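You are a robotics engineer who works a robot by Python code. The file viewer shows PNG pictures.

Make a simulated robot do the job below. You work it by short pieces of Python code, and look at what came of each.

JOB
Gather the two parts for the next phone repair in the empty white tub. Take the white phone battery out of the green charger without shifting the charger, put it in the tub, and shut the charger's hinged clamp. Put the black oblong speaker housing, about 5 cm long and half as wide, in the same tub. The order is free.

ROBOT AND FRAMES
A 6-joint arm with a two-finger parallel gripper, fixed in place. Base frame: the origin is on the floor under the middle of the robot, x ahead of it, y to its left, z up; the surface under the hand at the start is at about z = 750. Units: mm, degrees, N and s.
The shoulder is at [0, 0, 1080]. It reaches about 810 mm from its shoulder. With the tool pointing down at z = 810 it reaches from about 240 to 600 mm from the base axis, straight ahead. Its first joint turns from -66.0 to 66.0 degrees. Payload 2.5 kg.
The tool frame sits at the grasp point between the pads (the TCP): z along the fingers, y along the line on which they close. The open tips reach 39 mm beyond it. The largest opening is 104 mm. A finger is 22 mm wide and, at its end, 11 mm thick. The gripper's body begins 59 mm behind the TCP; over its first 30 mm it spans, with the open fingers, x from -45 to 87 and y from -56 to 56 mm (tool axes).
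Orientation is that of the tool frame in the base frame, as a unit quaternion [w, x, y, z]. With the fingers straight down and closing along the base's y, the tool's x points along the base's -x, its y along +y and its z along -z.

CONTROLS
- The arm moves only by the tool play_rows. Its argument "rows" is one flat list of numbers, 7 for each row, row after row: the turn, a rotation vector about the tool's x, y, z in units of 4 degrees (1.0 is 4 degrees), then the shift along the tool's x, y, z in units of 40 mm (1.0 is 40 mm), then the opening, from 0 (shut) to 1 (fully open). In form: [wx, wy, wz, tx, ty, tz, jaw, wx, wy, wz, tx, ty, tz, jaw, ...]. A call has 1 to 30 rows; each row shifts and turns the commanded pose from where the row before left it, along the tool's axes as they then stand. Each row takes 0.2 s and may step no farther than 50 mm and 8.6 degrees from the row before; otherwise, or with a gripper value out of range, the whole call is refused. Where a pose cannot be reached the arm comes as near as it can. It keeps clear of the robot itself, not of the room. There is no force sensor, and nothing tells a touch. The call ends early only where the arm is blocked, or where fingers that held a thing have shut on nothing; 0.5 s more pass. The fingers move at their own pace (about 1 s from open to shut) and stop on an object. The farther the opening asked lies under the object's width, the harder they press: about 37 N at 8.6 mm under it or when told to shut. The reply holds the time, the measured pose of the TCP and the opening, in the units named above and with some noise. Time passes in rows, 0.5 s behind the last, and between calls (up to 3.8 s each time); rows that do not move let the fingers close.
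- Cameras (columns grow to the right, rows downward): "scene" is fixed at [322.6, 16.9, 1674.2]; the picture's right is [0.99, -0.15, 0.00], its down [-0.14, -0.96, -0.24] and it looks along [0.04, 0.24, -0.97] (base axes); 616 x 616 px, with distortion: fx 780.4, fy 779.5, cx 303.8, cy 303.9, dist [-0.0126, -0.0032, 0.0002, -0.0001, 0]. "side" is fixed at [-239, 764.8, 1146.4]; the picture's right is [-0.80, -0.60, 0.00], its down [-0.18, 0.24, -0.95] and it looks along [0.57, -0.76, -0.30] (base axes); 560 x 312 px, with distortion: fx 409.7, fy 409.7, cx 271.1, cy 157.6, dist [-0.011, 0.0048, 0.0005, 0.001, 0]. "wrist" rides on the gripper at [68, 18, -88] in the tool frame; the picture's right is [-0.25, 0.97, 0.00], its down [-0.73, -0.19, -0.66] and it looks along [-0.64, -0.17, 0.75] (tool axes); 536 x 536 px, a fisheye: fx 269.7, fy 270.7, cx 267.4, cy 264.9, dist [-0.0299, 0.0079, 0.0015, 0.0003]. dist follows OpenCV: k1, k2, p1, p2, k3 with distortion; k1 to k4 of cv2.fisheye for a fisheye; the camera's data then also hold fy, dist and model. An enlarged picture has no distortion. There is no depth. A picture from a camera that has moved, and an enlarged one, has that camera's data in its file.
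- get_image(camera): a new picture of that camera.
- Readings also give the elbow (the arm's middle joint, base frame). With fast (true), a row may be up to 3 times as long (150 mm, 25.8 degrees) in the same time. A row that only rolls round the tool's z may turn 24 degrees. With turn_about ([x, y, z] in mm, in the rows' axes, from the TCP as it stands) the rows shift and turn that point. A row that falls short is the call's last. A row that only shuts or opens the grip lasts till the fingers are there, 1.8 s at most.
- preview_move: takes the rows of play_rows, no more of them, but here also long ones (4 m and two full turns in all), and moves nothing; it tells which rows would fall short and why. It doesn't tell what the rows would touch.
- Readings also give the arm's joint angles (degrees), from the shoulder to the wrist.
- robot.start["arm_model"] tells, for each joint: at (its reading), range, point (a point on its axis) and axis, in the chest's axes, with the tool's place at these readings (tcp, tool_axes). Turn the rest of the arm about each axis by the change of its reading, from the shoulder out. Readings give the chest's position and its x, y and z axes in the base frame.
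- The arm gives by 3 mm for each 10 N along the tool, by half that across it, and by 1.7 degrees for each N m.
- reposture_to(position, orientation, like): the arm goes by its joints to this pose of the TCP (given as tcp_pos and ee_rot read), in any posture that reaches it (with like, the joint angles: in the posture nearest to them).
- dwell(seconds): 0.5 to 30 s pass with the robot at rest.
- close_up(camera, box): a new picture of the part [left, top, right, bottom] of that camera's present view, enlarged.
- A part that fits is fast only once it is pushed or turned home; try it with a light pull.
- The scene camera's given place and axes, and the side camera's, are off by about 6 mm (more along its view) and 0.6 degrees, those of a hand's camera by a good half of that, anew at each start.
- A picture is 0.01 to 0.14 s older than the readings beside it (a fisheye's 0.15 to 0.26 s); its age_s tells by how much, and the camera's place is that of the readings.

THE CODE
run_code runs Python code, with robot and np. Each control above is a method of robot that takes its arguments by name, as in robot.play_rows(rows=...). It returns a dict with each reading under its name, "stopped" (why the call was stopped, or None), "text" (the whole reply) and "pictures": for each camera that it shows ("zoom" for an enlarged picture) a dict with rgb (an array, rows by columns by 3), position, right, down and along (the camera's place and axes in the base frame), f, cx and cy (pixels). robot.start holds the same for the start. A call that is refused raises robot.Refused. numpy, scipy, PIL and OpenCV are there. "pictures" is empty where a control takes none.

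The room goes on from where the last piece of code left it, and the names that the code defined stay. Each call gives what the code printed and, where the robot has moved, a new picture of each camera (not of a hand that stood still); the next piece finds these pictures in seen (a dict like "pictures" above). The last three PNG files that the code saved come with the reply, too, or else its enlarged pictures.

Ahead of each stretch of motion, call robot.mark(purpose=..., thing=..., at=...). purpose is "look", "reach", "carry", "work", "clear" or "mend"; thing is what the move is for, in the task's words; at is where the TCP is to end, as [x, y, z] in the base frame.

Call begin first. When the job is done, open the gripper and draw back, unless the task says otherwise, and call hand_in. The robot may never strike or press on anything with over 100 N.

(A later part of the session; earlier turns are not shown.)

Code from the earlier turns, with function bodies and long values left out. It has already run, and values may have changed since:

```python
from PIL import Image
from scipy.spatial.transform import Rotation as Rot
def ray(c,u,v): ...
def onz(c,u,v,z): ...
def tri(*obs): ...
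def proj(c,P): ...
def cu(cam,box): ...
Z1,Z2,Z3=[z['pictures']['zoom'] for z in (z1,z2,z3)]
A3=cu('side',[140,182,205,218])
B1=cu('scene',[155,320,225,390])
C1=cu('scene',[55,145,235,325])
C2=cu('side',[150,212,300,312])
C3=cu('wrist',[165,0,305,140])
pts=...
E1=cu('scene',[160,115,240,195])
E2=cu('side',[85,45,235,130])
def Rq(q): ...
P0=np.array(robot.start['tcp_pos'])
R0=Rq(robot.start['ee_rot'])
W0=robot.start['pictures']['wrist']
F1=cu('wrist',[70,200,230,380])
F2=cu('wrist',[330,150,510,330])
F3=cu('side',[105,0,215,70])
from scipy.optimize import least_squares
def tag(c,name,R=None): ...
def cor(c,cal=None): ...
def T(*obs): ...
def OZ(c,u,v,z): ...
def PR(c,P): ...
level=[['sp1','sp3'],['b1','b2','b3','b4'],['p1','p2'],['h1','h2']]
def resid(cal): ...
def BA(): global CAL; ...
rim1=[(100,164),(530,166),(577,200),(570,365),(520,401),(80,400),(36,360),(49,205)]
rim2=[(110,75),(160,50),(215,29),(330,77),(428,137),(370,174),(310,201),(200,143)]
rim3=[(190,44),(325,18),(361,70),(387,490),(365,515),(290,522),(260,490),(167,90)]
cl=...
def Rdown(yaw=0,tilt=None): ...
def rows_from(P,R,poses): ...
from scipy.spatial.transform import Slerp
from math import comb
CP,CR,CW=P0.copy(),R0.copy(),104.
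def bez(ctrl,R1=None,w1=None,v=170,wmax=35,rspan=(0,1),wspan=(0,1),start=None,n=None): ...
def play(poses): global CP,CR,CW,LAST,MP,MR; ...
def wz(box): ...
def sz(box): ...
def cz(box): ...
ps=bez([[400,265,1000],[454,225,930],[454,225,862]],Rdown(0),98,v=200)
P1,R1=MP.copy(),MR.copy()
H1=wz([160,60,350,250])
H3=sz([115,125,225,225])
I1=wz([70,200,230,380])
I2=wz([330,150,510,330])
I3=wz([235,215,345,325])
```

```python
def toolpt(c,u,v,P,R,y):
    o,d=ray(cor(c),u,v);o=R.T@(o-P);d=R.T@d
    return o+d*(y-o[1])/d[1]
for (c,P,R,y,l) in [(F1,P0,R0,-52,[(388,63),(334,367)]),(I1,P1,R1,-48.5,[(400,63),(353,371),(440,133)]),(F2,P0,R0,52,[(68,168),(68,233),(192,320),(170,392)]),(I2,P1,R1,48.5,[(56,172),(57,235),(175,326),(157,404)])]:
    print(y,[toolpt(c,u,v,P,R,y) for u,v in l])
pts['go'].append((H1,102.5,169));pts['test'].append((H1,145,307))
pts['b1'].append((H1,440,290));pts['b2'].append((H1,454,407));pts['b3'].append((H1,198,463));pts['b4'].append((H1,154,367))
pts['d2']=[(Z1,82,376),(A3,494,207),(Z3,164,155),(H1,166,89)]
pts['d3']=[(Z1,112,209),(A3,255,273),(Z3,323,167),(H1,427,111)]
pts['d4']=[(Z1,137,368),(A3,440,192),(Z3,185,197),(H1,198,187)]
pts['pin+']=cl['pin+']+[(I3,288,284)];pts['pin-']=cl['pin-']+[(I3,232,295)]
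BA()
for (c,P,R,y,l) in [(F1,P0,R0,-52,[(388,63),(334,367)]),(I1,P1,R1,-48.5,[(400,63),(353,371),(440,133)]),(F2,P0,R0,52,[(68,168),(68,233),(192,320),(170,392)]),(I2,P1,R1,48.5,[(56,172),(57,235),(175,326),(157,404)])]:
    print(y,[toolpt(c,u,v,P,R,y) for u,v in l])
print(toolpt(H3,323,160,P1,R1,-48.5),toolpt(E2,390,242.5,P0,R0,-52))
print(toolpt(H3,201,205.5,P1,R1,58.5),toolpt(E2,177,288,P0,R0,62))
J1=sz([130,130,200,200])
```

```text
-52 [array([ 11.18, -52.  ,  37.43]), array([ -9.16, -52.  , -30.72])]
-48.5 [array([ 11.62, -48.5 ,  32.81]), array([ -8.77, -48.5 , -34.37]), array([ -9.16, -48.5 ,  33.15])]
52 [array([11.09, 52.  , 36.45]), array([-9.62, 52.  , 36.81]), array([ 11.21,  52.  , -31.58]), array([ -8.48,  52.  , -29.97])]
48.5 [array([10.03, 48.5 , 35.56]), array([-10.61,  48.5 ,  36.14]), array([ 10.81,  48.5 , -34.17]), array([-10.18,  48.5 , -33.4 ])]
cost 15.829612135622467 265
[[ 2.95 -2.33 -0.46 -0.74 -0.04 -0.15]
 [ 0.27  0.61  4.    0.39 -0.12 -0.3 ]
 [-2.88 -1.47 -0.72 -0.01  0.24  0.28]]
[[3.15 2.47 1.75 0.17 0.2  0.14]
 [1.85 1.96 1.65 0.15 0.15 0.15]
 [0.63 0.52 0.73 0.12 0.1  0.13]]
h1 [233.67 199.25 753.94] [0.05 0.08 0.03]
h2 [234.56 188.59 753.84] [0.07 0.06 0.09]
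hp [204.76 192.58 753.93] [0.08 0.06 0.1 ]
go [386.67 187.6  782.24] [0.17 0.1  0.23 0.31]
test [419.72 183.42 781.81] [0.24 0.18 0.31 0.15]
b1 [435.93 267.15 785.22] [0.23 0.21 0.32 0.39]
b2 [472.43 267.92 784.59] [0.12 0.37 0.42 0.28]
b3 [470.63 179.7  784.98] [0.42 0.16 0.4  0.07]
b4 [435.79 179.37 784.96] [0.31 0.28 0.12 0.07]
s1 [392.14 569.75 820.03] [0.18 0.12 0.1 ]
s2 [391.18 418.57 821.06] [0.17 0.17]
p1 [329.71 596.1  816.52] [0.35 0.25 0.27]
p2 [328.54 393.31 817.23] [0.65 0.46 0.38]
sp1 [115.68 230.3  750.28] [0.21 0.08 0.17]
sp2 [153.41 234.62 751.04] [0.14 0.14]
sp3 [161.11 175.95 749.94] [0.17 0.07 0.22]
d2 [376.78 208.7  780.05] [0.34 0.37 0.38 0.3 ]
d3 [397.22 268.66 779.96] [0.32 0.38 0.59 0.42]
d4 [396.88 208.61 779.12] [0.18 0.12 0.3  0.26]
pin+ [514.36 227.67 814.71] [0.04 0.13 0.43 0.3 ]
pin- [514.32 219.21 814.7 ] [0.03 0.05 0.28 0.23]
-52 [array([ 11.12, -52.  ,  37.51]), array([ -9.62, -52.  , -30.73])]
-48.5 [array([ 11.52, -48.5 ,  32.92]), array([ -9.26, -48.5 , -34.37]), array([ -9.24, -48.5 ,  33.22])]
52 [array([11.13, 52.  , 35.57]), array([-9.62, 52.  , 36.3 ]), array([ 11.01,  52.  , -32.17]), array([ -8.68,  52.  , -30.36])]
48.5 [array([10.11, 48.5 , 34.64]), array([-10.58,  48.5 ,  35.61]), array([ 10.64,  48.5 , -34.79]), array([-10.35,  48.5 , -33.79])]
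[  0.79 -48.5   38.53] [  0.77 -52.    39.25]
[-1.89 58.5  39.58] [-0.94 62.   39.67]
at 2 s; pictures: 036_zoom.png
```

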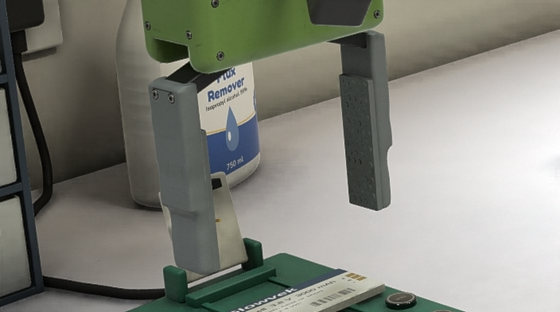

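```python
for c,P,R in ((W0,P0,R0),(F1,P0,R0),(I1,P1,R1),(I2,P1,R1),(H1,P1,R1)):
    print(R.T@(c['position']-P),R.T@c['right']*100,R.T@c['along']*100,c['f'],c['cx'],c['cy'])
WT={k:R0.T@W0[k] for k in('right','down','along')};WT['position']=R0.T@(W0['position']-P0)
def intool(c):
    d=dict(c);d.update(WT);d['Rt']=np.eye(3);d['name']='wrist';return cor(d)
def tp(c,u,v,ax,val):
    o,d=ray(intool(c),u,v);return o+d*(val-o[ax])/d[ax]
for a,b,x in [((F1,388,63),(I1,400,63),11),((F1,334,367),(I1,353,371),-10),((F1,243,296),(I1,259,300),11),((F1,200,405),(I1,216,410),8),((F1,96,440),(I1,111,449),11),
 ((F2,68,168),(I2,56,172),11),((F2,68,233),(I2,57,235),-10),((F2,192,320),(I2,175,326),11),((F2,392,402),(I2,369,413),11),((F2,272,398),(I2,249,408),8)]:
    p,q=tp(*a,0,x),tp(*b,0,x);print(p,q,q-p)
def sp(c,u,v,P,R,ax,val):
    o,d=ray(cor(c),u,v);o=R.T@(o-P);d=R.T@d
    return o+d*(val-o[ax])/d[ax]
print('finger screws',sp(F3,103,281,P0,R0,0,-6.5),sp(F3,125,282,P0,R0,0,6.5),sp(J1,155,94,P1,R1,0,-6.5),sp(J1,171,98,P1,R1,0,6.5))
print('body screws',sp(F3,101,179,P0,R0,1,56),sp(F3,158,180,P0,R0,1,56),sp(J1,146,26,P1,R1,1,56),sp(J1,189,35,P1,R1,1,56))
Image.fromarray(np.vstack([np.hstack([F1['rgb'],F2['rgb']]),np.hstack([I1['rgb'],I2['rgb']])])).save('cmp.png')
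```

```text
[ 68.46  18.91 -87.06] [-25.37  96.73   0.21] [-63.54 -16.83  75.37] 269.7 267.4 264.9
[ 68.46  18.91 -87.06] [-25.37  96.73   0.21] [-63.54 -16.83  75.37] 599.7 611.8 185.1
[ 68.57  17.87 -89.19] [-25.47  96.71  -0.19] [-63.64 -16.6   75.33] 599.7 611.8 185.1
[ 68.57  17.87 -89.19] [-25.47  96.71  -0.19] [-63.64 -16.6   75.33] 439.4 -104.6 339.7
[ 68.57  17.87 -89.19] [-25.47  96.71  -0.19] [-63.64 -16.6   75.33] 539.0 306.1 565.5
[ 11.   -52.15  37.78] [ 11.   -48.53  36.13] [ 0.    3.62 -1.65]
[-10.   -52.35 -30.45] [-10.   -48.16 -31.88] [ 0.    4.19 -1.43]
[ 11.  -54.5 -30.9] [ 11.   -50.97 -32.35] [ 0.    3.52 -1.46]
[  8.   -54.76 -46.77] [  8.   -51.59 -47.92] [-0.    3.17 -1.15]
[ 11.   -64.75 -51.73] [ 11.   -61.24 -53.3 ] [ 0.    3.52 -1.57]
[11.   52.08 35.87] [11.   48.68 35.24] [ 0.   -3.41 -0.63]
[-10.    52.17  36.93] [-10.    48.94  37.22] [ 0.   -3.23  0.29]
[ 11.    52.01 -32.16] [ 11.    49.18 -32.8 ] [ 0.   -2.82 -0.64]
[ 11.    64.91 -52.33] [ 11.    61.75 -53.37] [ 0.   -3.15 -1.04]
[  8.    55.7  -47.03] [  8.    52.25 -48.08] [ 0.   -3.45 -1.04]
finger screws [ -6.5   66.57 -47.89] [  6.5   67.41 -48.22] [ -6.5   62.87 -48.51] [  6.5   63.72 -49.02]
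body screws [-17.12  56.   -78.85] [ 12.99  56.   -78.95] [-17.42  56.   -77.65] [ 14.11  56.   -78.04]
at 2 s; pictures: cmp.png
```

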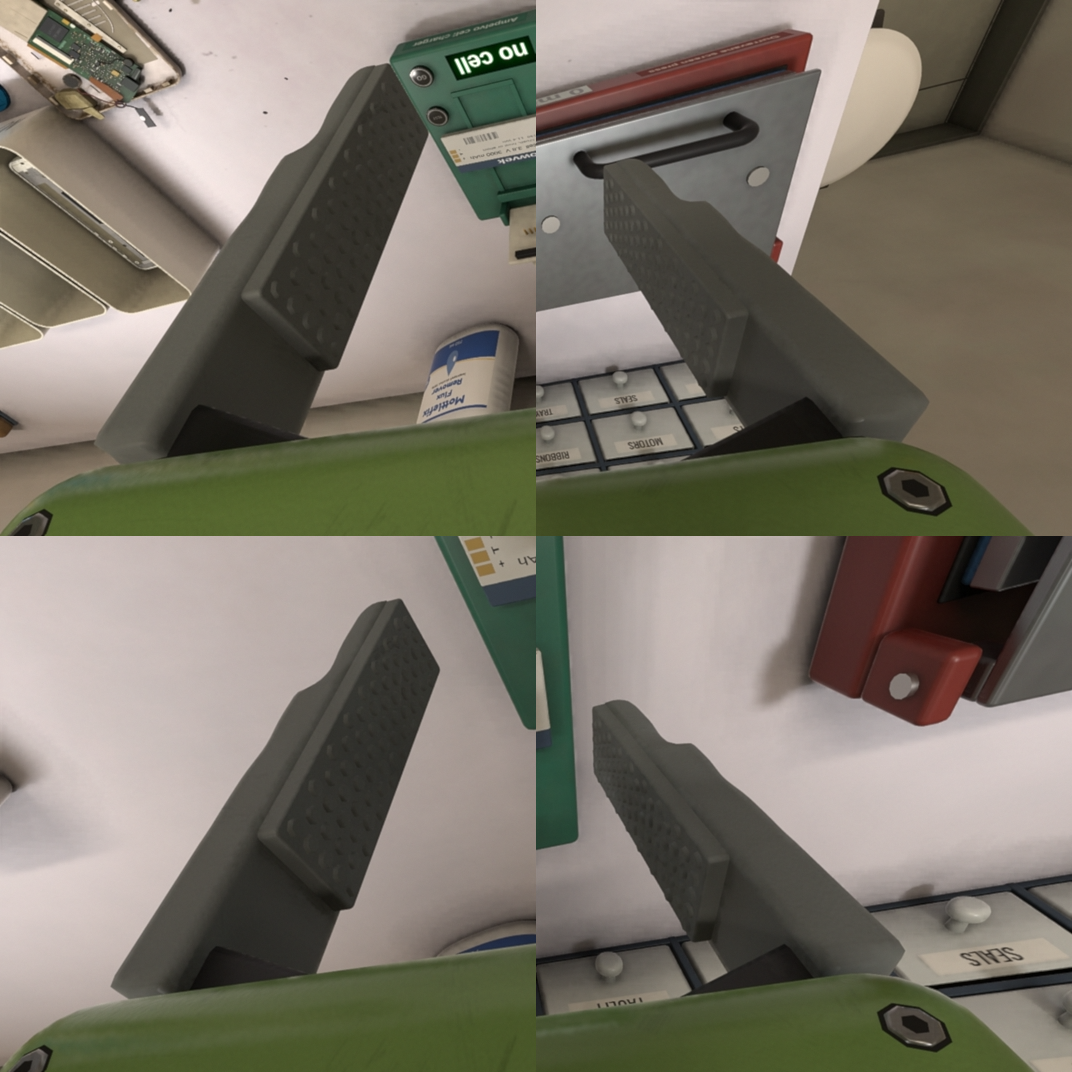

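```python
def tipz(w): return 39-0.19*(104-w)
az=np.radians(14.7);el=np.radians(41.1)
r_=np.array([-np.sin(az),np.cos(az),0]);a_=np.array([-np.sin(el)*np.cos(az),-np.sin(el)*np.sin(az),np.cos(el)]);d_=np.cross(a_,r_)
def campose(c):
    M=np.array([c['right'],c['down'],c['along']]).T@np.array([r_,d_,a_])
    R=Rot.from_matrix(M).as_matrix();return c['position']-R@[68,17.9,-88],R
Pa,Ra=campose(W0);Pb,Rb=campose(I1)
for P,R in((Pa,Ra),(Pb,Rb)): print(P,np.degrees(Rot.from_matrix(R@Rdown().T).as_rotvec()))
known=[(E1,352,566,Pa+Ra@[0,-62,38.5],1.2),
(E2,390,242.5,Pa+Ra@[0,-52.5,38.7],1),(E2,177,288,Pa+Ra@[0,62,38.7],1),
(J1,364,207,Pb+Rb@[0,-49,37.4],1),(J1,189,270,Pb+Rb@[0,58.5,37.4],1),
(F2,68,168,Pa+Ra@[10.5,52.3,38],1),(F2,68,233,Pa+Ra@[-10.5,52.3,38],1),
(F1,388,63,Pa+Ra@[10.5,-52.3,38],1),(I1,400,63,Pb+Rb@[10.5,-48.8,36.7],1),(I1,440,133,Pb+Rb@[-10.5,-48.8,36.7],1),
(I2,56,172,Pb+Rb@[10.5,48.8,36.7],1),(I2,57,235,Pb+Rb@[-10.5,48.8,36.7],1)]
level.append(['d2','d3','d4'])
BA()
b=np.array([T(*pts[k])[0] for k in('b1','b2','b3','b4')]);print(b.mean(0))
bb=np.array([OZ(*pts[k][-1],b[:,2].mean()) for k in('b1','b2','b3','b4')]);print(bb,bb.mean(0))
ax=(bb[0]+bb[1]-bb[2]-bb[3])/2;print(np.linalg.norm(ax),np.degrees(np.arctan2(-ax[0],ax[1])))
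```

```text
[ 279.47  352.64 1053.45] [-0.    0.04  0.12]
[452.8  224.57 862.32] [0.1  0.29 0.18]
cost 20.498215973253338 283
[[ 3.23 -1.3  -1.55 -0.73  0.02 -0.1 ]
 [ 0.22  0.98  2.12  0.25 -0.23 -0.31]
 [-1.84 -0.7  -1.2   0.06  0.2   0.26]]
[[3.12 2.44 1.71 0.17 0.19 0.14]
 [1.79 1.91 1.59 0.14 0.14 0.14]
 [0.5  0.41 0.6  0.11 0.09 0.12]]
h1 [232.97 199.93 755.27] [0.02 0.13 0.11]
h2 [233.86 189.29 755.19] [0.08 0.07 0.12]
hp [204.12 193.27 755.22] [0.11 0.04 0.14]
go [385.66 188.37 783.7 ] [0.18 0.18 0.27 0.39]
test [418.58 184.23 783.37] [0.22 0.11 0.33 0.08]
b1 [434.72 267.71 786.62] [0.27 0.21 0.36 0.46]
b2 [471.08 268.49 786.06] [0.09 0.36 0.46 0.23]
b3 [469.27 180.57 786.64] [0.43 0.1  0.43 0.15]
b4 [434.58 180.22 786.56] [0.33 0.25 0.11 0.09]
s1 [390.86 569.83 820.8 ] [0.19 0.09 0.25]
s2 [390.03 418.91 822.06] [0.11 0.11]
p1 [328.54 596.15 817.19] [0.35 0.12 0.35]
p2 [327.55 393.7  818.1 ] [0.63 0.48 0.36]
sp1 [115.18 230.91 751.4 ] [0.09 0.12 0.16]
sp2 [152.82 235.18 752.36] [0.09 0.09]
sp3 [160.57 176.66 751.22] [0.25 0.08 0.19]
d2 [375.8  209.4  781.45] [0.31 0.37 0.43 0.38]
d3 [396.16 269.2  781.27] [0.35 0.36 0.54 0.36]
d4 [395.82 209.33 780.58] [0.14 0.08 0.32 0.28]
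pin+ [512.85 228.41 816.2 ] [0.01 0.13 0.54 0.5 ]
pin- [512.82 219.98 816.21] [0.03 0.09 0.39 0.42]
[452.41 224.25 786.47]
[[435.09 267.4  786.47]
 [471.11 268.35 786.47]
 [469.2  180.61 786.47]
 [434.55 180.27 786.47]] [452.49 224.16 786.47]
87.44565903789155 -0.8000504140405168
at 2 s; pictures: none, as the robot has not moved
```

```python
robot.mark(purpose='reach',thing='white phone battery',at=[453,224.5,818])
play(bez([[453.5,224.8,821.5]],Rdown(-0.9),98,v=70))
K1=sz([130,165,200,220])
K2=wz([150,110,390,300])
K3=sz([170,185,200,205])
print(campose(K2)[0])
```

```text
time_s: 3.6
tcp_pos: [452.4, 225.6, 821.3]
ee_rot: [-0.001, 0.007, 1.0, 0.001]
width: 96.9
joint angles: [-26.4, 62.0, 0.0, 75.5, -12.8, 49.7, 14.2]
elbow: [272.8, 134.8, 1212.1]
joints allow a turn about the tool's z of: [150.0, -180.0]
chest position: [1.4, -0.8, 1080.7]
chest axes: [[1.0, 0.0, 0.0], [0.0, 1.0, 0.0], [0.0, 0.0, 1.0]]
stopped None dP [-1.1  0.8 -0.2] dR [0.12 0.11 0.1 ]
[452.24 225.07 822.54]
at 4 s; pictures: scene, wrist, side, 038_zoom.png, 039_zoom.png, 040_zoom.png
```

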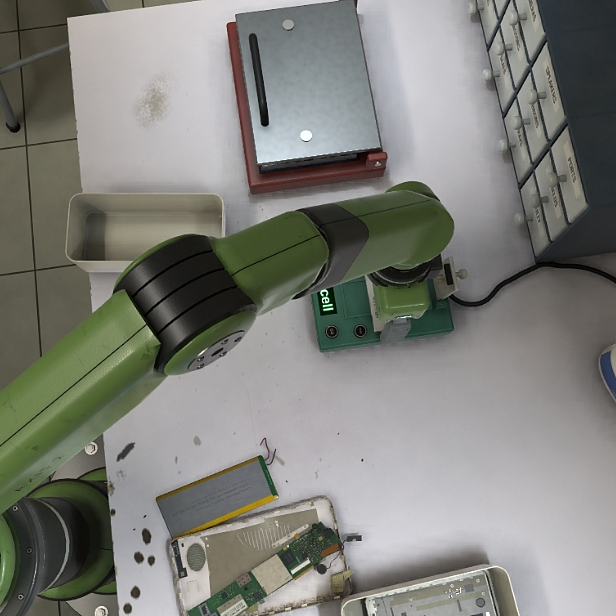

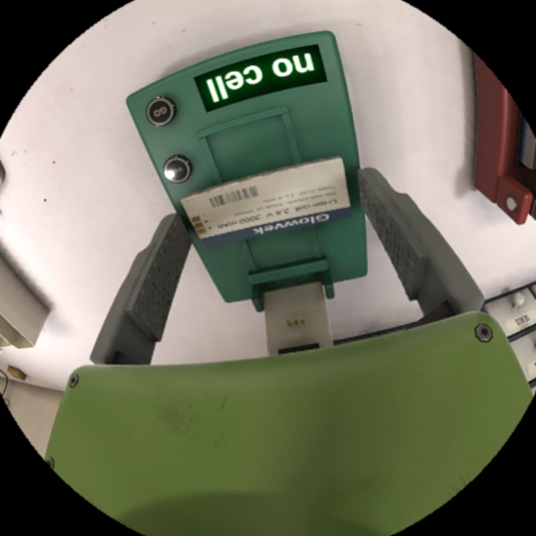

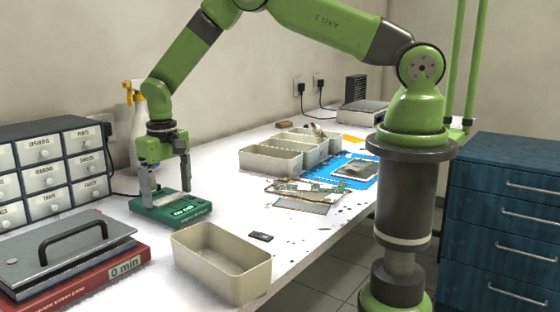

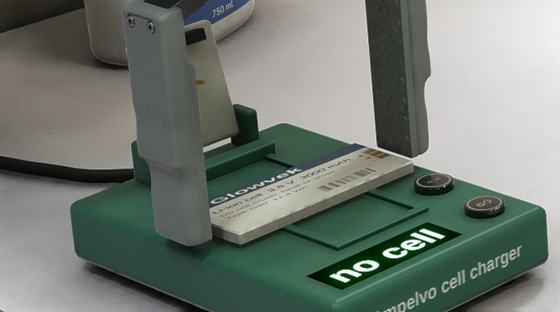

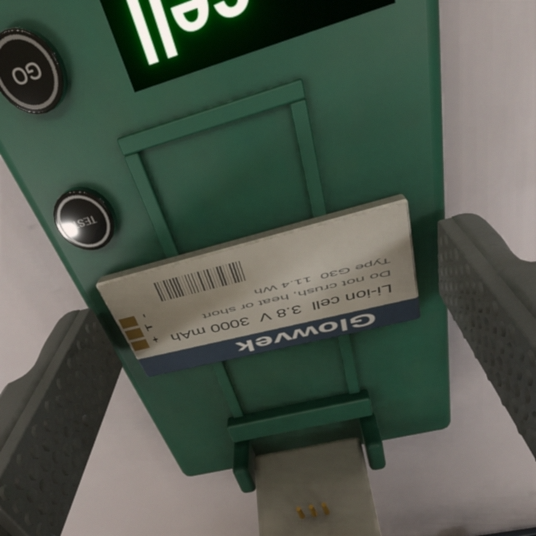

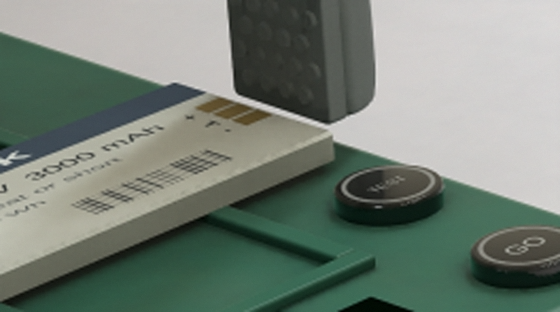

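```python
def onax(c,u,v,ax,val):
    o,d=ray(cor(c),u,v);return o+d*(val-o[ax])/d[ax]
print('pad',onax(K3,235,93,1,176.7),onax(K3,329,123,1,176.7))
print('batt',onax(K3,173,83,1,180.5),onax(K3,333,130,1,180.5),onax(K3,334,159,1,180.5))
print('+y finger',onax(K1,190,247,1,284),onax(K1,212,240,1,273.7),'batt',onax(K1,241,236,1,267.7),onax(K1,241,246,1,267.7))
# battery in the tool frame by its known size
uv=[(407,198),(421,317),(148,376),(96,285)]
for z in (35,36,37,38):
    q=np.array([tp(K2,u,v,2,z) for u,v in uv]);print(z,q.mean(0),np.linalg.norm(q[0]-q[3]),np.linalg.norm(q[1]-q[2]),q[:,:2].ravel())
```

```text
pad [461.03 176.7  785.65] [440.18 176.7  785.78]
batt [470.65 180.5  786.26] [435.02 180.5  787.18] [435.26 180.5  782.43]
+y finger [443.65 284.   784.99] [444.1  273.7  783.92] batt [434.35 267.7  785.95] [434.94 267.7  781.68]
35 [ 2.15  0.59 35.  ] 84.90688516468313 85.49235199829033 [ 19.89  42.33 -15.    44.04 -14.67 -41.45  18.39 -42.56]
36 [ 1.63  0.45 36.  ] 85.59572269697773 86.1859393400747 [ 19.51  42.53 -15.66  44.25 -15.33 -41.94  18.   -43.05]
37 [ 1.11  0.3  37.  ] 86.28456022927233 86.87952668185906 [ 19.13  42.73 -16.32  44.46 -15.99 -42.42  17.61 -43.54]
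38 [ 0.58  0.16 38.  ] 86.97339776156693 87.57311402364346 [ 18.75  42.92 -16.98  44.67 -16.65 -42.91  17.22 -44.04]
at 4 s; pictures: none, as the robot has not moved
```

```python
robot.mark(purpose='reach',thing='white phone battery',at=[453.5,224.8,816])
R=CR
play([([453.5,224.8,819],R,98),([453.5,224.8,817.2],R,98),([453.5,224.8,815.9],R,88),([453.5,224.8,815.9],R,81),([453.5,224.8,815.9],R,81)])
K1=sz([130,165,200,220])
K2=wz([150,110,390,300])
K3=sz([170,185,200,205])
print(campose(K2)[0])
```

```text
time_s: 5.2
tcp_pos: [454.5, 226.2, 817.0]
ee_rot: [-0.001, 0.008, 1.0, 0.0]
width: 88.8
joint angles: [-26.4, 62.6, 0.0, 75.4, -12.7, 49.1, 14.4]
elbow: [275.0, 135.9, 1206.1]
joints allow a turn about the tool's z of: [150.0, -180.0]
chest position: [1.4, -0.8, 1080.7]
chest axes: [[1.0, 0.0, 0.0], [0.0, 1.0, 0.0], [0.0, 0.0, 1.0]]
stopped None dP [1.  1.4 1.1] dR [ 0.    0.11 -0.02]
[451.72 226.34 816.02]
at 5 s; pictures: scene, wrist, side, 043_zoom.png, 044_zoom.png, 045_zoom.png
```

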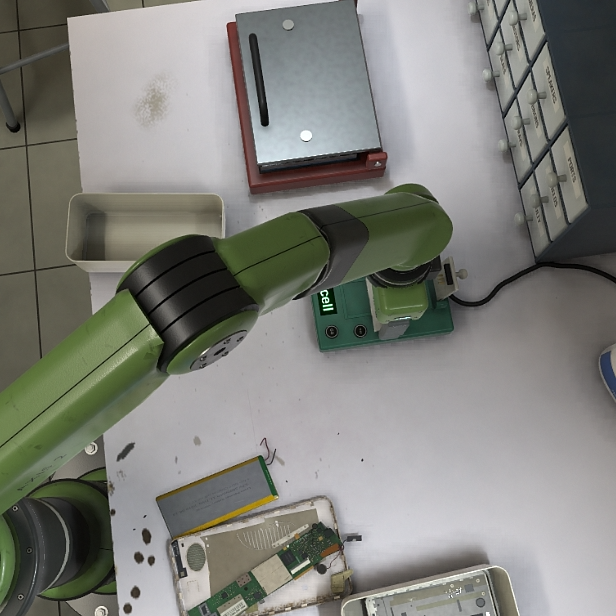

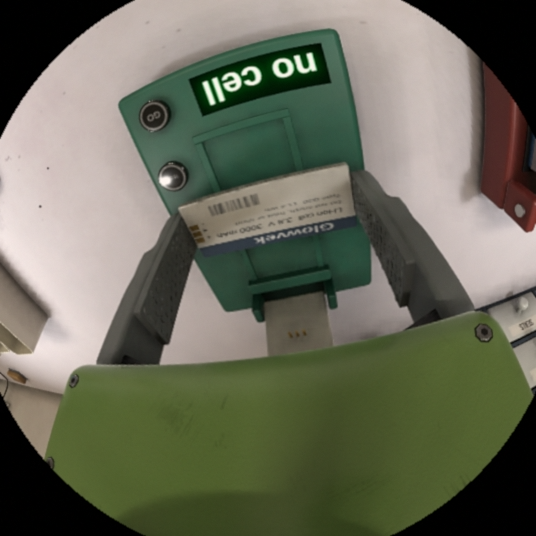

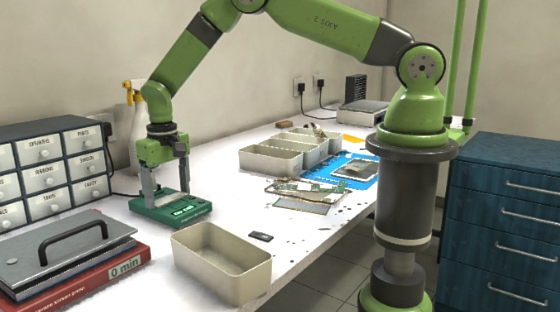

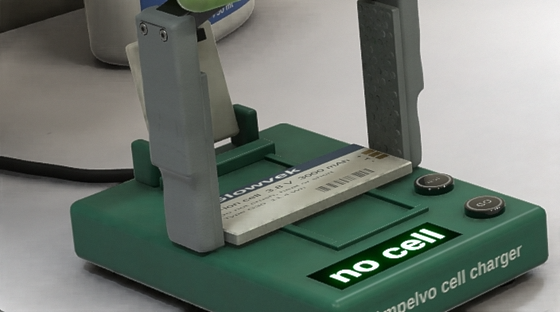

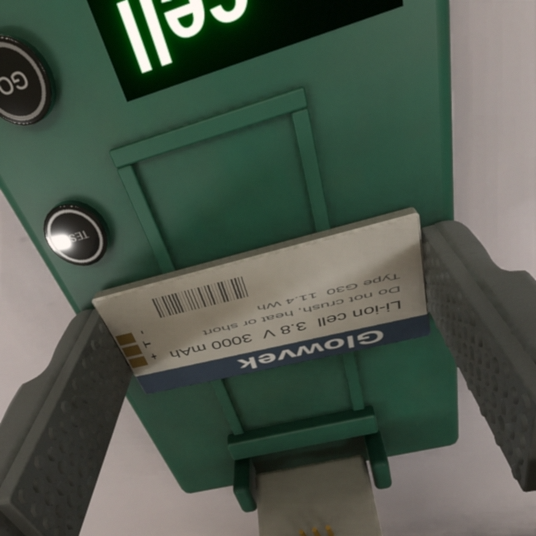

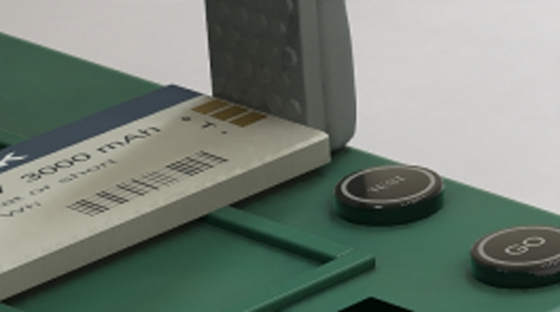

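```python
def sdf(p,c,th,L,W,r):
    u=np.array([np.cos(th),np.sin(th)]);v=np.array([-u[1],u[0]]);d=p[:2]-c
    q=np.abs([d@u,d@v])-[L/2-r,W/2-r]
    return np.linalg.norm(np.maximum(q,0))+min(max(q),0)-r
rims=[(C1,rim1),(C2,rim2),(C3,rim3)]
def fr(x): return [sdf(OZ(c,u,v,x[6]),x[:2],np.radians(x[2]),x[3],x[4],x[5]) for c,r in rims for u,v in r]+[(x[5]-14)/3]
s=least_squares(fr,[189,339,-8.4,182,84,14,807]);print(s.x,np.abs(s.fun).max());TUB=s.x
tu=np.array([np.cos(np.radians(TUB[2])),np.sin(np.radians(TUB[2]))]);tv=np.array([-tu[1],tu[0]])
g=TUB[:2]+16*tu;print(g)
robot.mark(purpose='carry',thing='white phone battery',at=[g[0],g[1],790])
ps=bez([[453.5,224.8,900],[420,240,905],[g[0]+10,g[1]-4,915],[g[0],g[1],860]],Rdown(90+TUB[2]),81,v=170,wmax=38,rspan=(0.08,0.97),n=15)
rr=np.array(rows_from(CP,CR,ps)).reshape(-1,7);print(np.abs(rr[:,2]).max()*4,[p[0] for p in ps[:4]])
play(ps)
```

```text
[187.96 338.74  -8.74 181.27  85.47  14.4  808.37] 2.536898192030927
[203.78 336.31]
7.99261648222814 [array([453.46, 224.82, 820.25]), array([452.81, 225.11, 832.96]), array([448.61, 227.01, 853.51]), array([433.38, 233.86, 875.72])]
time_s: 8.7
tcp_pos: [202.3, 337.5, 858.7]
ee_rot: [-0.001, -0.65, 0.76, 0.0]
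width: 88.8
joint angles: [-59.0, 44.2, 0.0, 109.4, -8.0, 30.7, -29.8]
elbow: [128.4, 214.8, 1298.9]
joints allow a turn about the tool's z of: [200.0, -140.0]
chest position: [1.4, -0.8, 1080.7]
chest axes: [[1.0, 0.0, 0.0], [0.0, 1.0, 0.0], [0.0, 0.0, 1.0]]
stopped None dP [-1.48  1.19 -1.3 ] dR [-0.07  0.09 -0.18]
at 9 s; pictures: scene, wrist, side
```

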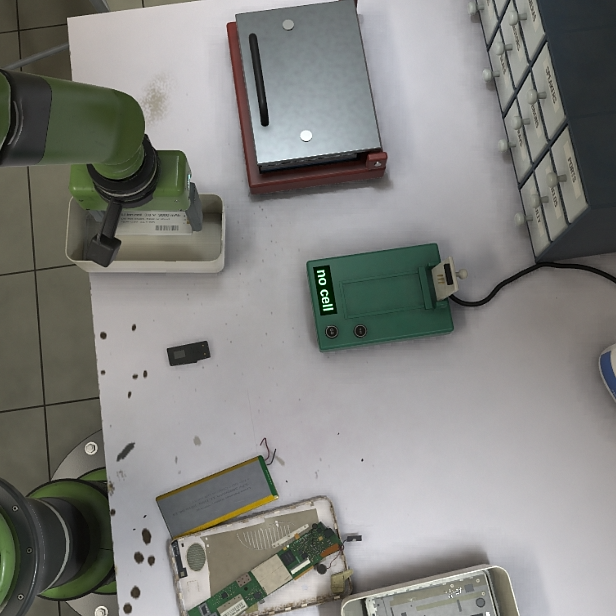

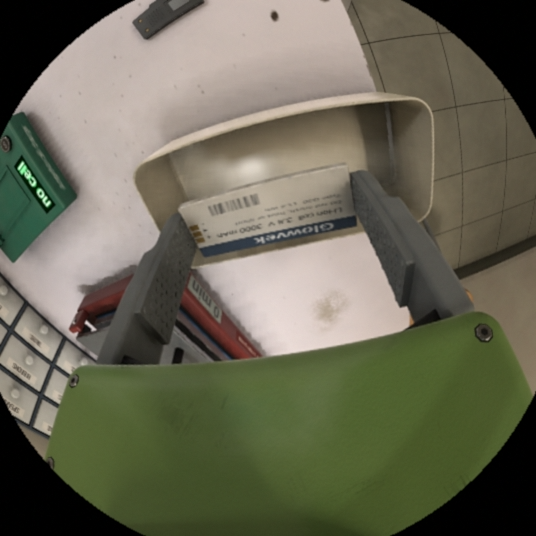

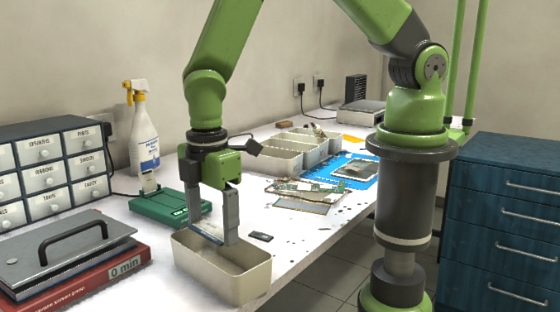

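```python
from PIL import ImageDraw
P2,R2=MP.copy(),MR.copy()
W2=tag(seen['wrist'],'wrist',MR)
def rimpts(x,shr=0,z=None):
    c,th,L,W,r=x[:2],np.radians(x[2]),x[3]-2*shr,x[4]-2*shr,x[5]-shr;u=np.array([np.cos(th),np.sin(th)]);v=np.array([-u[1],u[0]]);o=[]
    for i,(a,b) in enumerate([(1,1),(-1,1),(-1,-1),(1,-1)]):
        for t in np.radians(np.linspace(0,90,6)+90*i): o.append(np.r_[c+u*(a*(L/2-r)+r*np.cos(t))+v*(b*(W/2-r)+r*np.sin(t)),x[6] if z is None else z])
    o.append(o[0]);return [a+(b-a)*t for a,b in zip(o,o[1:]) for t in np.linspace(0,1,max(2,int(np.linalg.norm(b-a)/5)))[:-1]]
def over(c,Ps,name,s=2):
    im=Image.fromarray(c['rgb']);im=im.resize((im.width*s,im.height*s),Image.LANCZOS);d=ImageDraw.Draw(im)
    for P in Ps:
        u,v=(PR(c,P)+.5)*s;d.ellipse([u-1.5,v-1.5,u+1.5,v+1.5],fill='red')
    im.save(name)
over(W2,rimpts(TUB)+rimpts(TUB,4,753)+[T(*pts[k])[0] for k in('h1','h2','hp','sp2','go')],'o1.png')
L1=sz([160,180,290,312]);L2=wz([120,0,220,60])
Image.fromarray(L1['rgb']).save('o2.png');Image.fromarray(L2['rgb']).save('o3.png')
print(campose(W2)[0])
```

```text
[202.7  336.3  860.32]
at 9 s; pictures: o1.png, o2.png, o3.png
```

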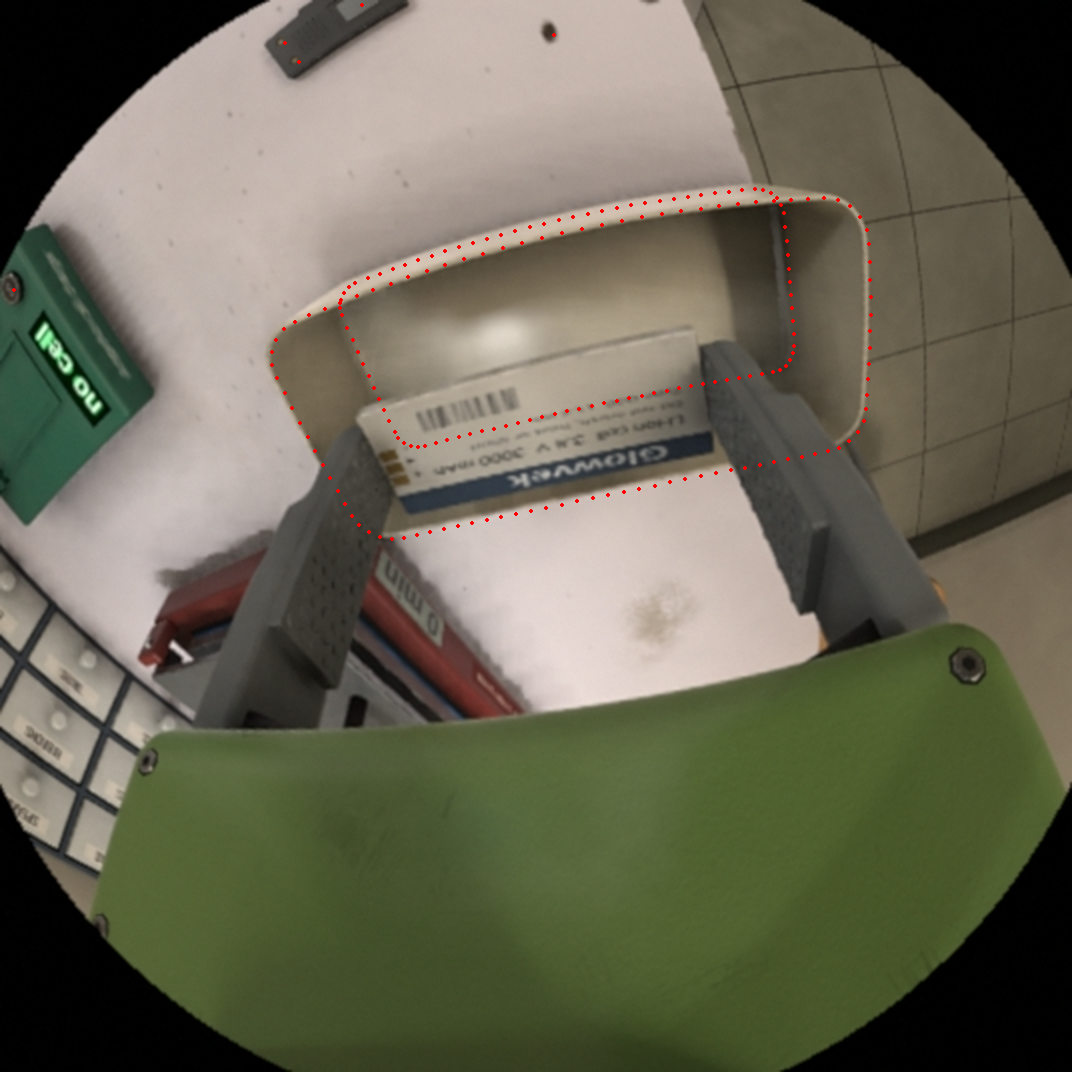

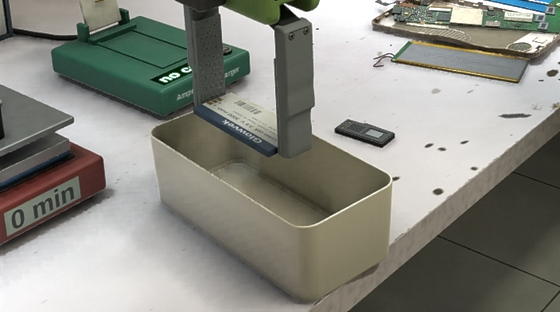

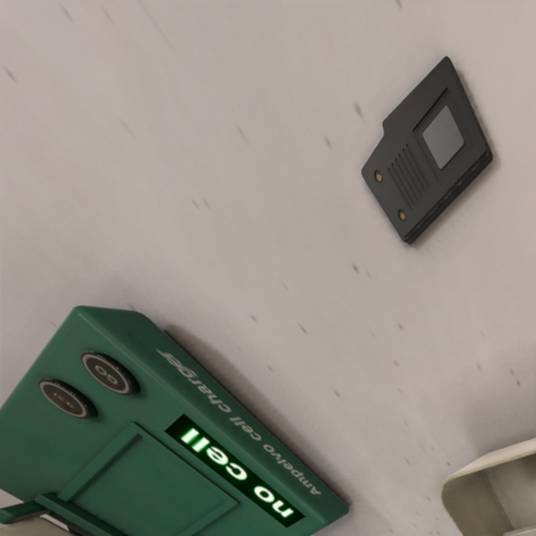

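```python
pts['h1'].append((L2,401.5,215.5));pts['h2'].append((L2,379,177));pts['hp'].append((L2,443.5,137.5));pts['go'].append((L2,107,375))
BA()
robot.mark(purpose='carry',thing='white phone battery',at=[g[0],g[1],789])
play(bez([[g[0],g[1],789]],v=80))
robot.mark(purpose='clear',thing='white phone battery',at=[g[0],g[1],870])
play([([g[0],g[1],789.3],CR,92),([g[0],g[1],790],CR,97)])
```

```text
cost 23.052081351709674 295
[[ 2.66 -0.6  -2.66 -0.76 -0.06 -0.09]
 [ 1.54 -0.4   1.79  0.26 -0.21 -0.28]
 [-2.4  -0.71 -0.5   0.11  0.16  0.25]]
[[3.08 2.37 1.49 0.15 0.19 0.12]
 [1.58 1.68 1.57 0.13 0.12 0.11]
 [0.35 0.38 0.5  0.08 0.07 0.09]]
h1 [233.89 199.72 755.44] [0.1  0.17 0.21 0.37]
h2 [234.71 189.15 755.3 ] [0.08 0.09 0.03 0.12]
hp [204.99 193.08 755.34] [0.12 0.06 0.21 0.19]
go [386.29 188.37 784.11] [0.16 0.34 0.47 0.46 0.66]
test [419.13 184.23 783.39] [0.19 0.09 0.34 0.07]
b1 [435.22 267.55 786.62] [0.31 0.21 0.37 0.5 ]
b2 [471.51 268.34 786.05] [0.13 0.35 0.46 0.2 ]
b3 [469.73 180.59 786.65] [0.42 0.09 0.48 0.25]
b4 [435.1  180.23 786.57] [0.35 0.24 0.08 0.17]
s1 [391.25 569.16 820.78] [0.16 0.06 0.19]
s2 [390.5  418.58 821.96] [0.1 0.1]
p1 [329.04 595.38 817.17] [0.34 0.14 0.31]
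p2 [328.09 393.34 818.13] [0.63 0.5  0.39]
sp1 [116.2  230.69 751.48] [0.12 0.03 0.15]
sp2 [153.74 234.99 752.18] [0.08 0.08]
sp3 [161.52 176.55 751.3 ] [0.23 0.1  0.2 ]
d2 [376.44 209.33 781.45] [0.32 0.37 0.45 0.47]
d3 [396.74 269.01 781.27] [0.38 0.35 0.5  0.34]
d4 [396.41 209.27 780.6 ] [0.12 0.07 0.33 0.33]
pin+ [513.21 228.37 816.14] [0.05 0.13 0.63 0.66]
pin- [513.18 219.96 816.15] [0.06 0.11 0.48 0.58]
time_s: 10.4
tcp_pos: [204.0, 337.1, 788.0]
ee_rot: [-0.001, -0.65, 0.76, 0.0]
width: 88.8
joint angles: [-58.9, 55.1, 0.0, 107.3, -5.4, 20.4, -27.1]
elbow: [148.5, 244.7, 1247.5]
joints allow a turn about the tool's z of: [200.0, -140.0]
chest position: [1.4, -0.8, 1080.7]
chest axes: [[1.0, 0.0, 0.0], [0.0, 1.0, 0.0], [0.0, 0.0, 1.0]]
stopped None dP [ 0.22  0.79 -1.  ] dR [-0.07  0.09 -0.18]
time_s: 11.4
tcp_pos: [203.2, 337.7, 791.0]
ee_rot: [0.0, -0.65, 0.76, 0.001]
width: 97.2
joint angles: [-58.8, 54.9, 0.0, 107.3, -5.2, 20.6, -27.5]
elbow: [147.6, 244.1, 1247.8]
joints allow a turn about the tool's z of: [200.0, -140.0]
chest position: [1.4, -0.8, 1080.7]
chest axes: [[1.0, 0.0, 0.0], [0.0, 1.0, 0.0], [0.0, 0.0, 1.0]]
stopped None dP [-0.58  1.39  1.  ] dR [ 0.09  0.07 -0.18]
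at 11 s; pictures: scene, wrist, side
```

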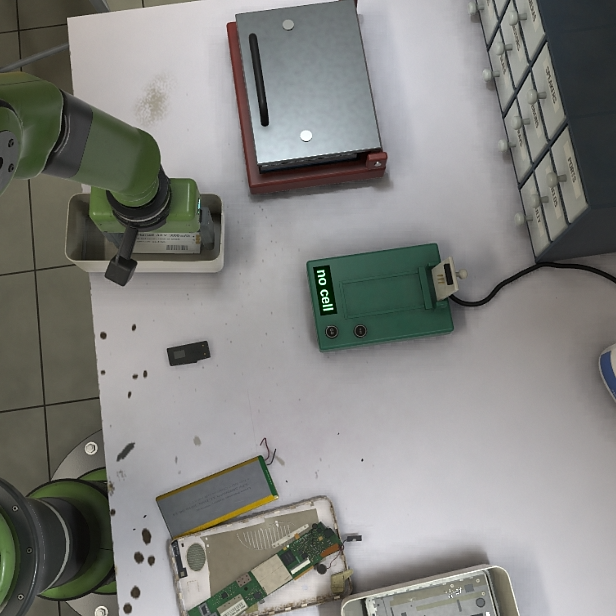

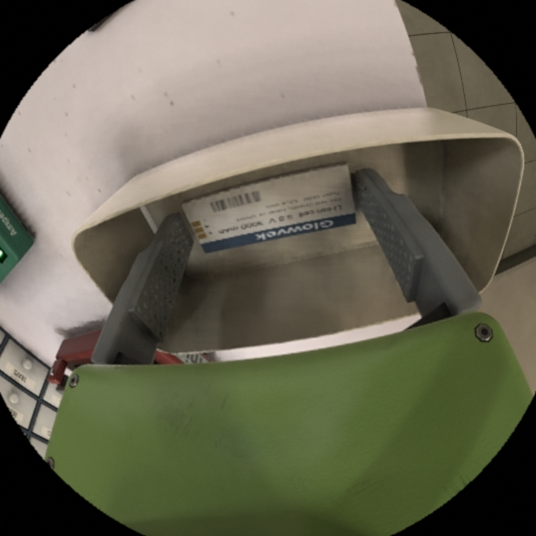

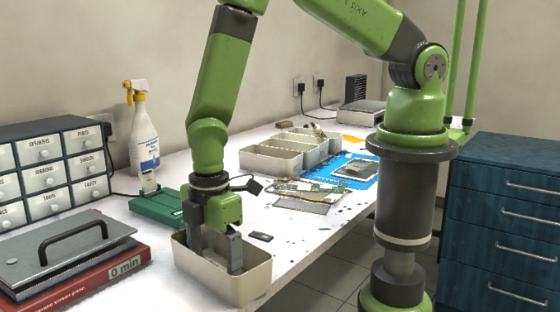

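```python
M1=wz([150,110,390,300]);P3,R3=MP.copy(),MR.copy()
hc=[OZ(B1,u,v,754.5) for u,v in [(112,247),(448,180),(460,190),(486,315),(478,326),(378,352),(360,368),(140,400),(129,390),(102,260)]]
for p in hc: print(p)
for i,j in((0,1),(7,6),(5,4),(9,8),(2,3)):
    d=hc[j]-hc[i];print(i,j,np.degrees(np.arctan2(d[1],d[0])))
AM=robot.start['arm_model'];CH=np.array([0,0,1080.])
def fk(q):
    p=np.array(AM['tcp'],float);R=np.array(AM['tool_axes']).T
    for i in reversed(range(7)):
        a=np.array(AM['axis'][i]);o=np.array(AM['point'][i])
        Q=Rot.from_rotvec(a*np.radians(q[i]-AM['at'][i])).as_matrix();p=o+Q@(p-o);R=Q@R
    return p+CH,R
def ik(P,R,q0):
    ii=[0,1,3,4,5,6]
    def f(x):
        q=np.zeros(7);q[ii]=x;p,r=fk(q);return np.r_[p-P,300*Rot.from_matrix(r@R.T).as_rotvec()]
    s=least_squares(f,np.array(q0)[ii]);q=np.zeros(7);q[ii]=s.x;return q
q=LAST['joint angles'];print(fk(q)[0])
for tl in (0,3,6):
  for z in (850,810,775): print(tl,z,ik(np.array([219,193,z]),Rdown(2,[0,tl,0]),q))
for tl in (0,3,5,7):
    R=Rdown(TUB[2],np.r_[tv*tl,0]);tip=np.r_[TUB[:2]-52*tu-4*tv,754];P=tip-R[:,2]*24
    print(tl,P,ik(P,R,q),robot.preview_move(rows=rows_from(CP,CR,[(CP+[0,0,80],CR,97),(P+[0,0,80],R,97),(P,R,97)]))['text'])
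```

```text
[191.91 202.82 754.5 ]
[238.03 205.29 754.5 ]
[239.48 203.67 754.5 ]
[240.9  186.09 754.5 ]
[239.65 184.76 754.5 ]
[225.87 183.22 754.5 ]
[223.21 181.41 754.5 ]
[193.38 181.45 754.5 ]
[192.07 183.02 754.5 ]
[190.38 201.25 754.5 ]
0 1 3.055335055573973
7 6 -0.07866251469225079
5 4 6.3664943036436
9 8 -84.71126643998052
2 3 -85.37638651669934
[204.19 337.22 790.11]
0 850 [-41.4   38.34   0.   133.44  -2.37   9.49  37.01]
0 810 [-41.4   46.39   0.   132.18  -0.36   1.63  38.93]
0 775 [-41.4   53.41   0.   130.13   1.    -4.11  40.44]
3 850 [-40.02  38.82   0.   131.59   5.8   13.9   25.39]
3 810 [-40.02  46.68   0.   130.35  18.56   6.47  16.27]
3 775 [ -40.02   53.55    0.    128.35 -100.86   -2.27  139.97]
6 850 [-38.72  39.45   0.   129.69   9.09  18.47  18.68]
6 810 [-38.72  47.12   0.   128.45  19.63  11.37  11.53]
6 775 [-38.72  53.85   0.   126.44  38.92   6.66  -5.55]
0 [135.96 342.69 778.  ] [-68.38  55.31   0.   112.94  -3.4   13.57  73.7 ] would fall short: row 2, 3 (row 2: joint 1 at its end (1 is at the shoulder); short by 33.0 mm and 41.0 degrees; no clear posture reaches the last pose from here; it does with the tool turned by [2.0, 15.0, 0.0] degrees about the base axes)
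3 [137.2  342.5  777.97] [-66.55  55.52   0.   112.22   8.81  15.4   59.04] would fall short: row 2, 3 (row 2: joint 1 at its end (1 is at the shoulder); short by 24.0 mm and 30.0 degrees; no clear posture reaches the last pose from here; it does with the tool turned by [-9.0, 12.0, 1.0] degrees about the base axes)
5 [138.03 342.37 777.91] [-65.35  55.73   0.   111.67  14.92  17.06  51.11] would fall short: row 2, 3 (row 2: joint 1 at its end (1 is at the shoulder); short by 16.0 mm and 19.0 degrees; no clear posture reaches the last pose from here; it does with the tool turned by [-9.0, 12.0, 1.0] degrees about the base axes)
7 [138.85 342.24 777.82] [-64.16  56.     0.   111.05  19.6   18.95  44.51] would fall short: row 2, 3 (row 2: joint 1 at its end (1 is at the shoulder); short by 4.0 mm and 3.0 degrees; no clear posture reaches the last pose from here; it does with the tool turned by [-9.0, 12.0, 1.0] degrees about the base axes)
at 11 s; pictures: scene, wrist, side, 054_zoom.png
```

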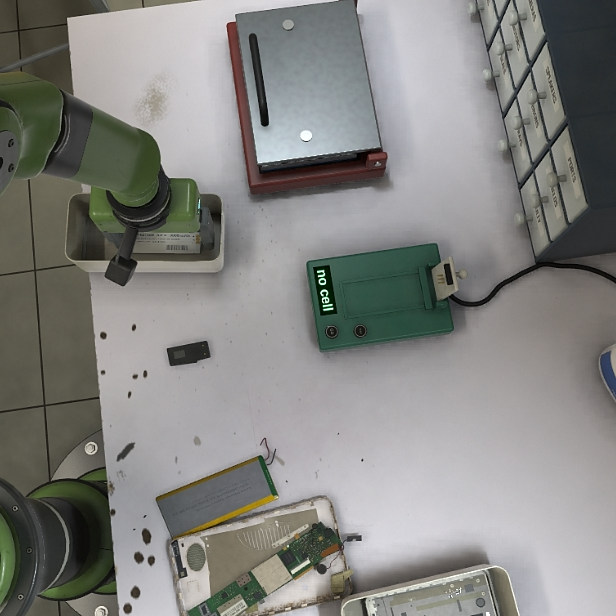

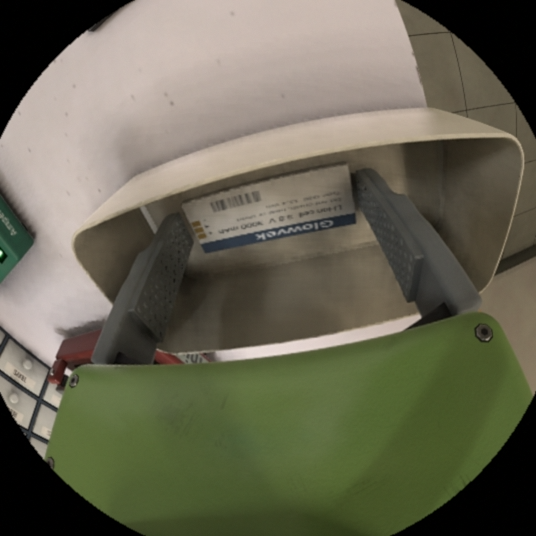

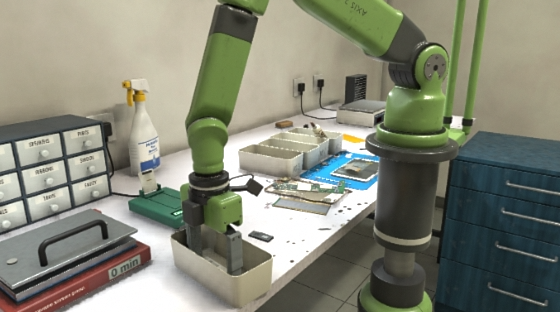

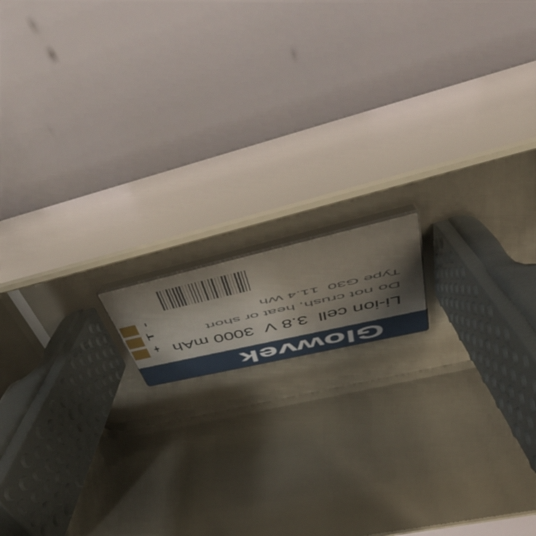

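```python
print(tp(W2,405.3,263.3,0,11),tp(F2,192,320,0,11));print(tp(W2,472.8,304.8,0,11),tp(F2,392,402,0,11));print(tp(W2,166.8,342.3,0,-10),tp(F1,334,367,0,-10))
def path(way,rad,R1=None,w1=None,n=15,rspan=(0,1),wspan=(0,1),ramp=(0.15,0.25),start=None):
    p0,r0,w0=start if start else (CP,CR,CW)
    R1=r0 if R1 is None else R1; w1=w0 if w1 is None else w1
    W=np.array([p0]+list(way),float);B=[W[0]]
    for i in range(1,len(W)-1):
        ra,rb=rad[i-1];a=W[i-1]-W[i];b=W[i+1]-W[i];a=W[i]+a/np.linalg.norm(a)*ra;b=W[i]+b/np.linalg.norm(b)*rb
        B+=[(1-t)**2*a+2*t*(1-t)*W[i]+t*t*b for t in np.linspace(0,1,30)]
    B=np.array(B+[W[-1]]);s=np.r_[0,np.cumsum(np.linalg.norm(np.diff(B,axis=0),axis=1))];L=s[-1]
    tt=np.linspace(0,1,401);vel=np.minimum(1,np.minimum(tt/ramp[0],(1-tt)/ramp[1]));U=np.cumsum(vel);U/=U[-1]
    sl=Slerp([0,1],Rot.from_matrix([r0,R1]));out=[]
    for i in range(1,n+1):
        u=np.interp(i/n,tt,U);p=np.array([np.interp(u*L,s,B[:,k]) for k in range(3)])
        f=lambda sp:float(np.clip((u-sp[0])/(sp[1]-sp[0]),0,1))
        out.append((p,sl(f(rspan)).as_matrix(),w0+(w1-w0)*f(wspan)))
    return out
def fingerpts(p,R,w):
    t=tipz(w);return [p+R@[x,s*(w/2+(th if dz<25 else th*1.45)),t-dz] for s in(-1,1) for x in(-11,11) for th in(0,11) for dz in range(0,90,5)]
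def tubclear(Ps):
    return min(np.hypot(max(0,abs(sdf(P,TUB[:2],np.radians(TUB[2]),*TUB[3:6])+1+2*(TUB[6]-min(P[2],TUB[6]))/58)-1),max(0,P[2]-TUB[6])) for P in Ps)
def check(ps):
    q=LAST['joint angles']
    rr=np.array(rows_from(CP,CR,ps)).reshape(-1,7)
    for (p,R,w),r in zip(ps,rr):
        q=ik(p,R,q);print(p,round(w),'turn %.1f step %.0f tub %.0f'%(np.linalg.norm(r[:3])*4,np.linalg.norm(r[3:6])*40,tubclear(fingerpts(p,R,w))),np.round(q[[0,1,3,4,5,6]],1))
    print(robot.preview_move(rows=rr.ravel().tolist())['text'])
ps=path([[g[0],g[1],880],[219.7,192.5,860],[219.7,192.5,786]],[(40,45),(70,45)],Rdown(3),37,n=16,rspan=(0.24,0.86),wspan=(0.24,0.7))
check(ps)
```

```text
[ 11.    44.94 -33.33] [ 11.    52.95 -31.52]
[ 11.    58.1  -53.52] [ 11.    66.02 -51.8 ]
[-10.   -44.7  -32.25] [-10.   -52.01 -30.19]
[203.78 336.31 794.64] 97 turn 0.0 step 5 tub 7 [-58.8  54.1 107.8  -5.3  20.9 -27.8]
[203.78 336.31 808.19] 97 turn 0.0 step 14 tub 8 [-58.8  52.  108.4  -5.7  22.7 -28.2]
[203.78 336.31 828.94] 97 turn 0.0 step 21 tub 11 [-58.8  48.7 109.1  -6.5  25.6 -29. ]
[203.87 335.44 850.29] 97 turn 0.0 step 21 tub 14 [-58.7  45.4 109.7  -7.3  28.8 -29.9]
[205.01 325.2  868.46] 89 turn 7.4 step 21 tub 27 [-57.8  41.9 111.9  -7.7  30.3 -23.8]
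[207.22 305.18 874.61] 79 turn 9.9 step 21 tub 33 [-55.8  39.5 115.8  -7.3  28.6 -15.5]
[209.57 284.03 872.73] 69 turn 9.9 step 21 tub 32 [-53.6  38.4 119.6  -6.4  25.4  -7. ]
[211.9  262.96 869.8 ] 59 turn 9.9 step 21 tub 31 [-51.1  37.7 123.2  -5.6  22.1   1.2]
[214.21 242.07 865.84] 49 turn 9.9 step 21 tub 33 [-48.5  37.3 126.5  -4.7  18.7   9.3]
[216.43 222.04 858.74] 38 turn 9.9 step 21 tub 44 [-45.7  37.7 129.5  -3.7  14.8  17.4]
[218.35 204.69 846.57] 37 turn 9.9 step 21 tub 55 [-43.2  39.4 131.7  -2.6  10.2  25.9]
[219.51 194.21 828.22] 37 turn 9.9 step 21 tub 62 [-41.5  42.8 132.6  -1.3   5.3  35.3]
[219.7  192.5  809.75] 37 turn 1.9 step 19 tub 61 [-41.2  46.4 132.1  -0.4   1.6  37.8]
[219.7  192.5  796.49] 37 turn 0.0 step 13 tub 61 [-41.2  49.1 131.5   0.   -0.7  38.5]
[219.7  192.5  788.57] 37 turn 0.0 step 8 tub 61 [-41.2  50.7 131.    0.4  -2.   38.8]
[219.7 192.5 786. ] 37 turn 0.0 step 3 tub 61 [-41.2  51.2 130.8   0.6  -2.4  38.9]
every row is in reach
at 11 s; pictures: scene, wrist, side
```

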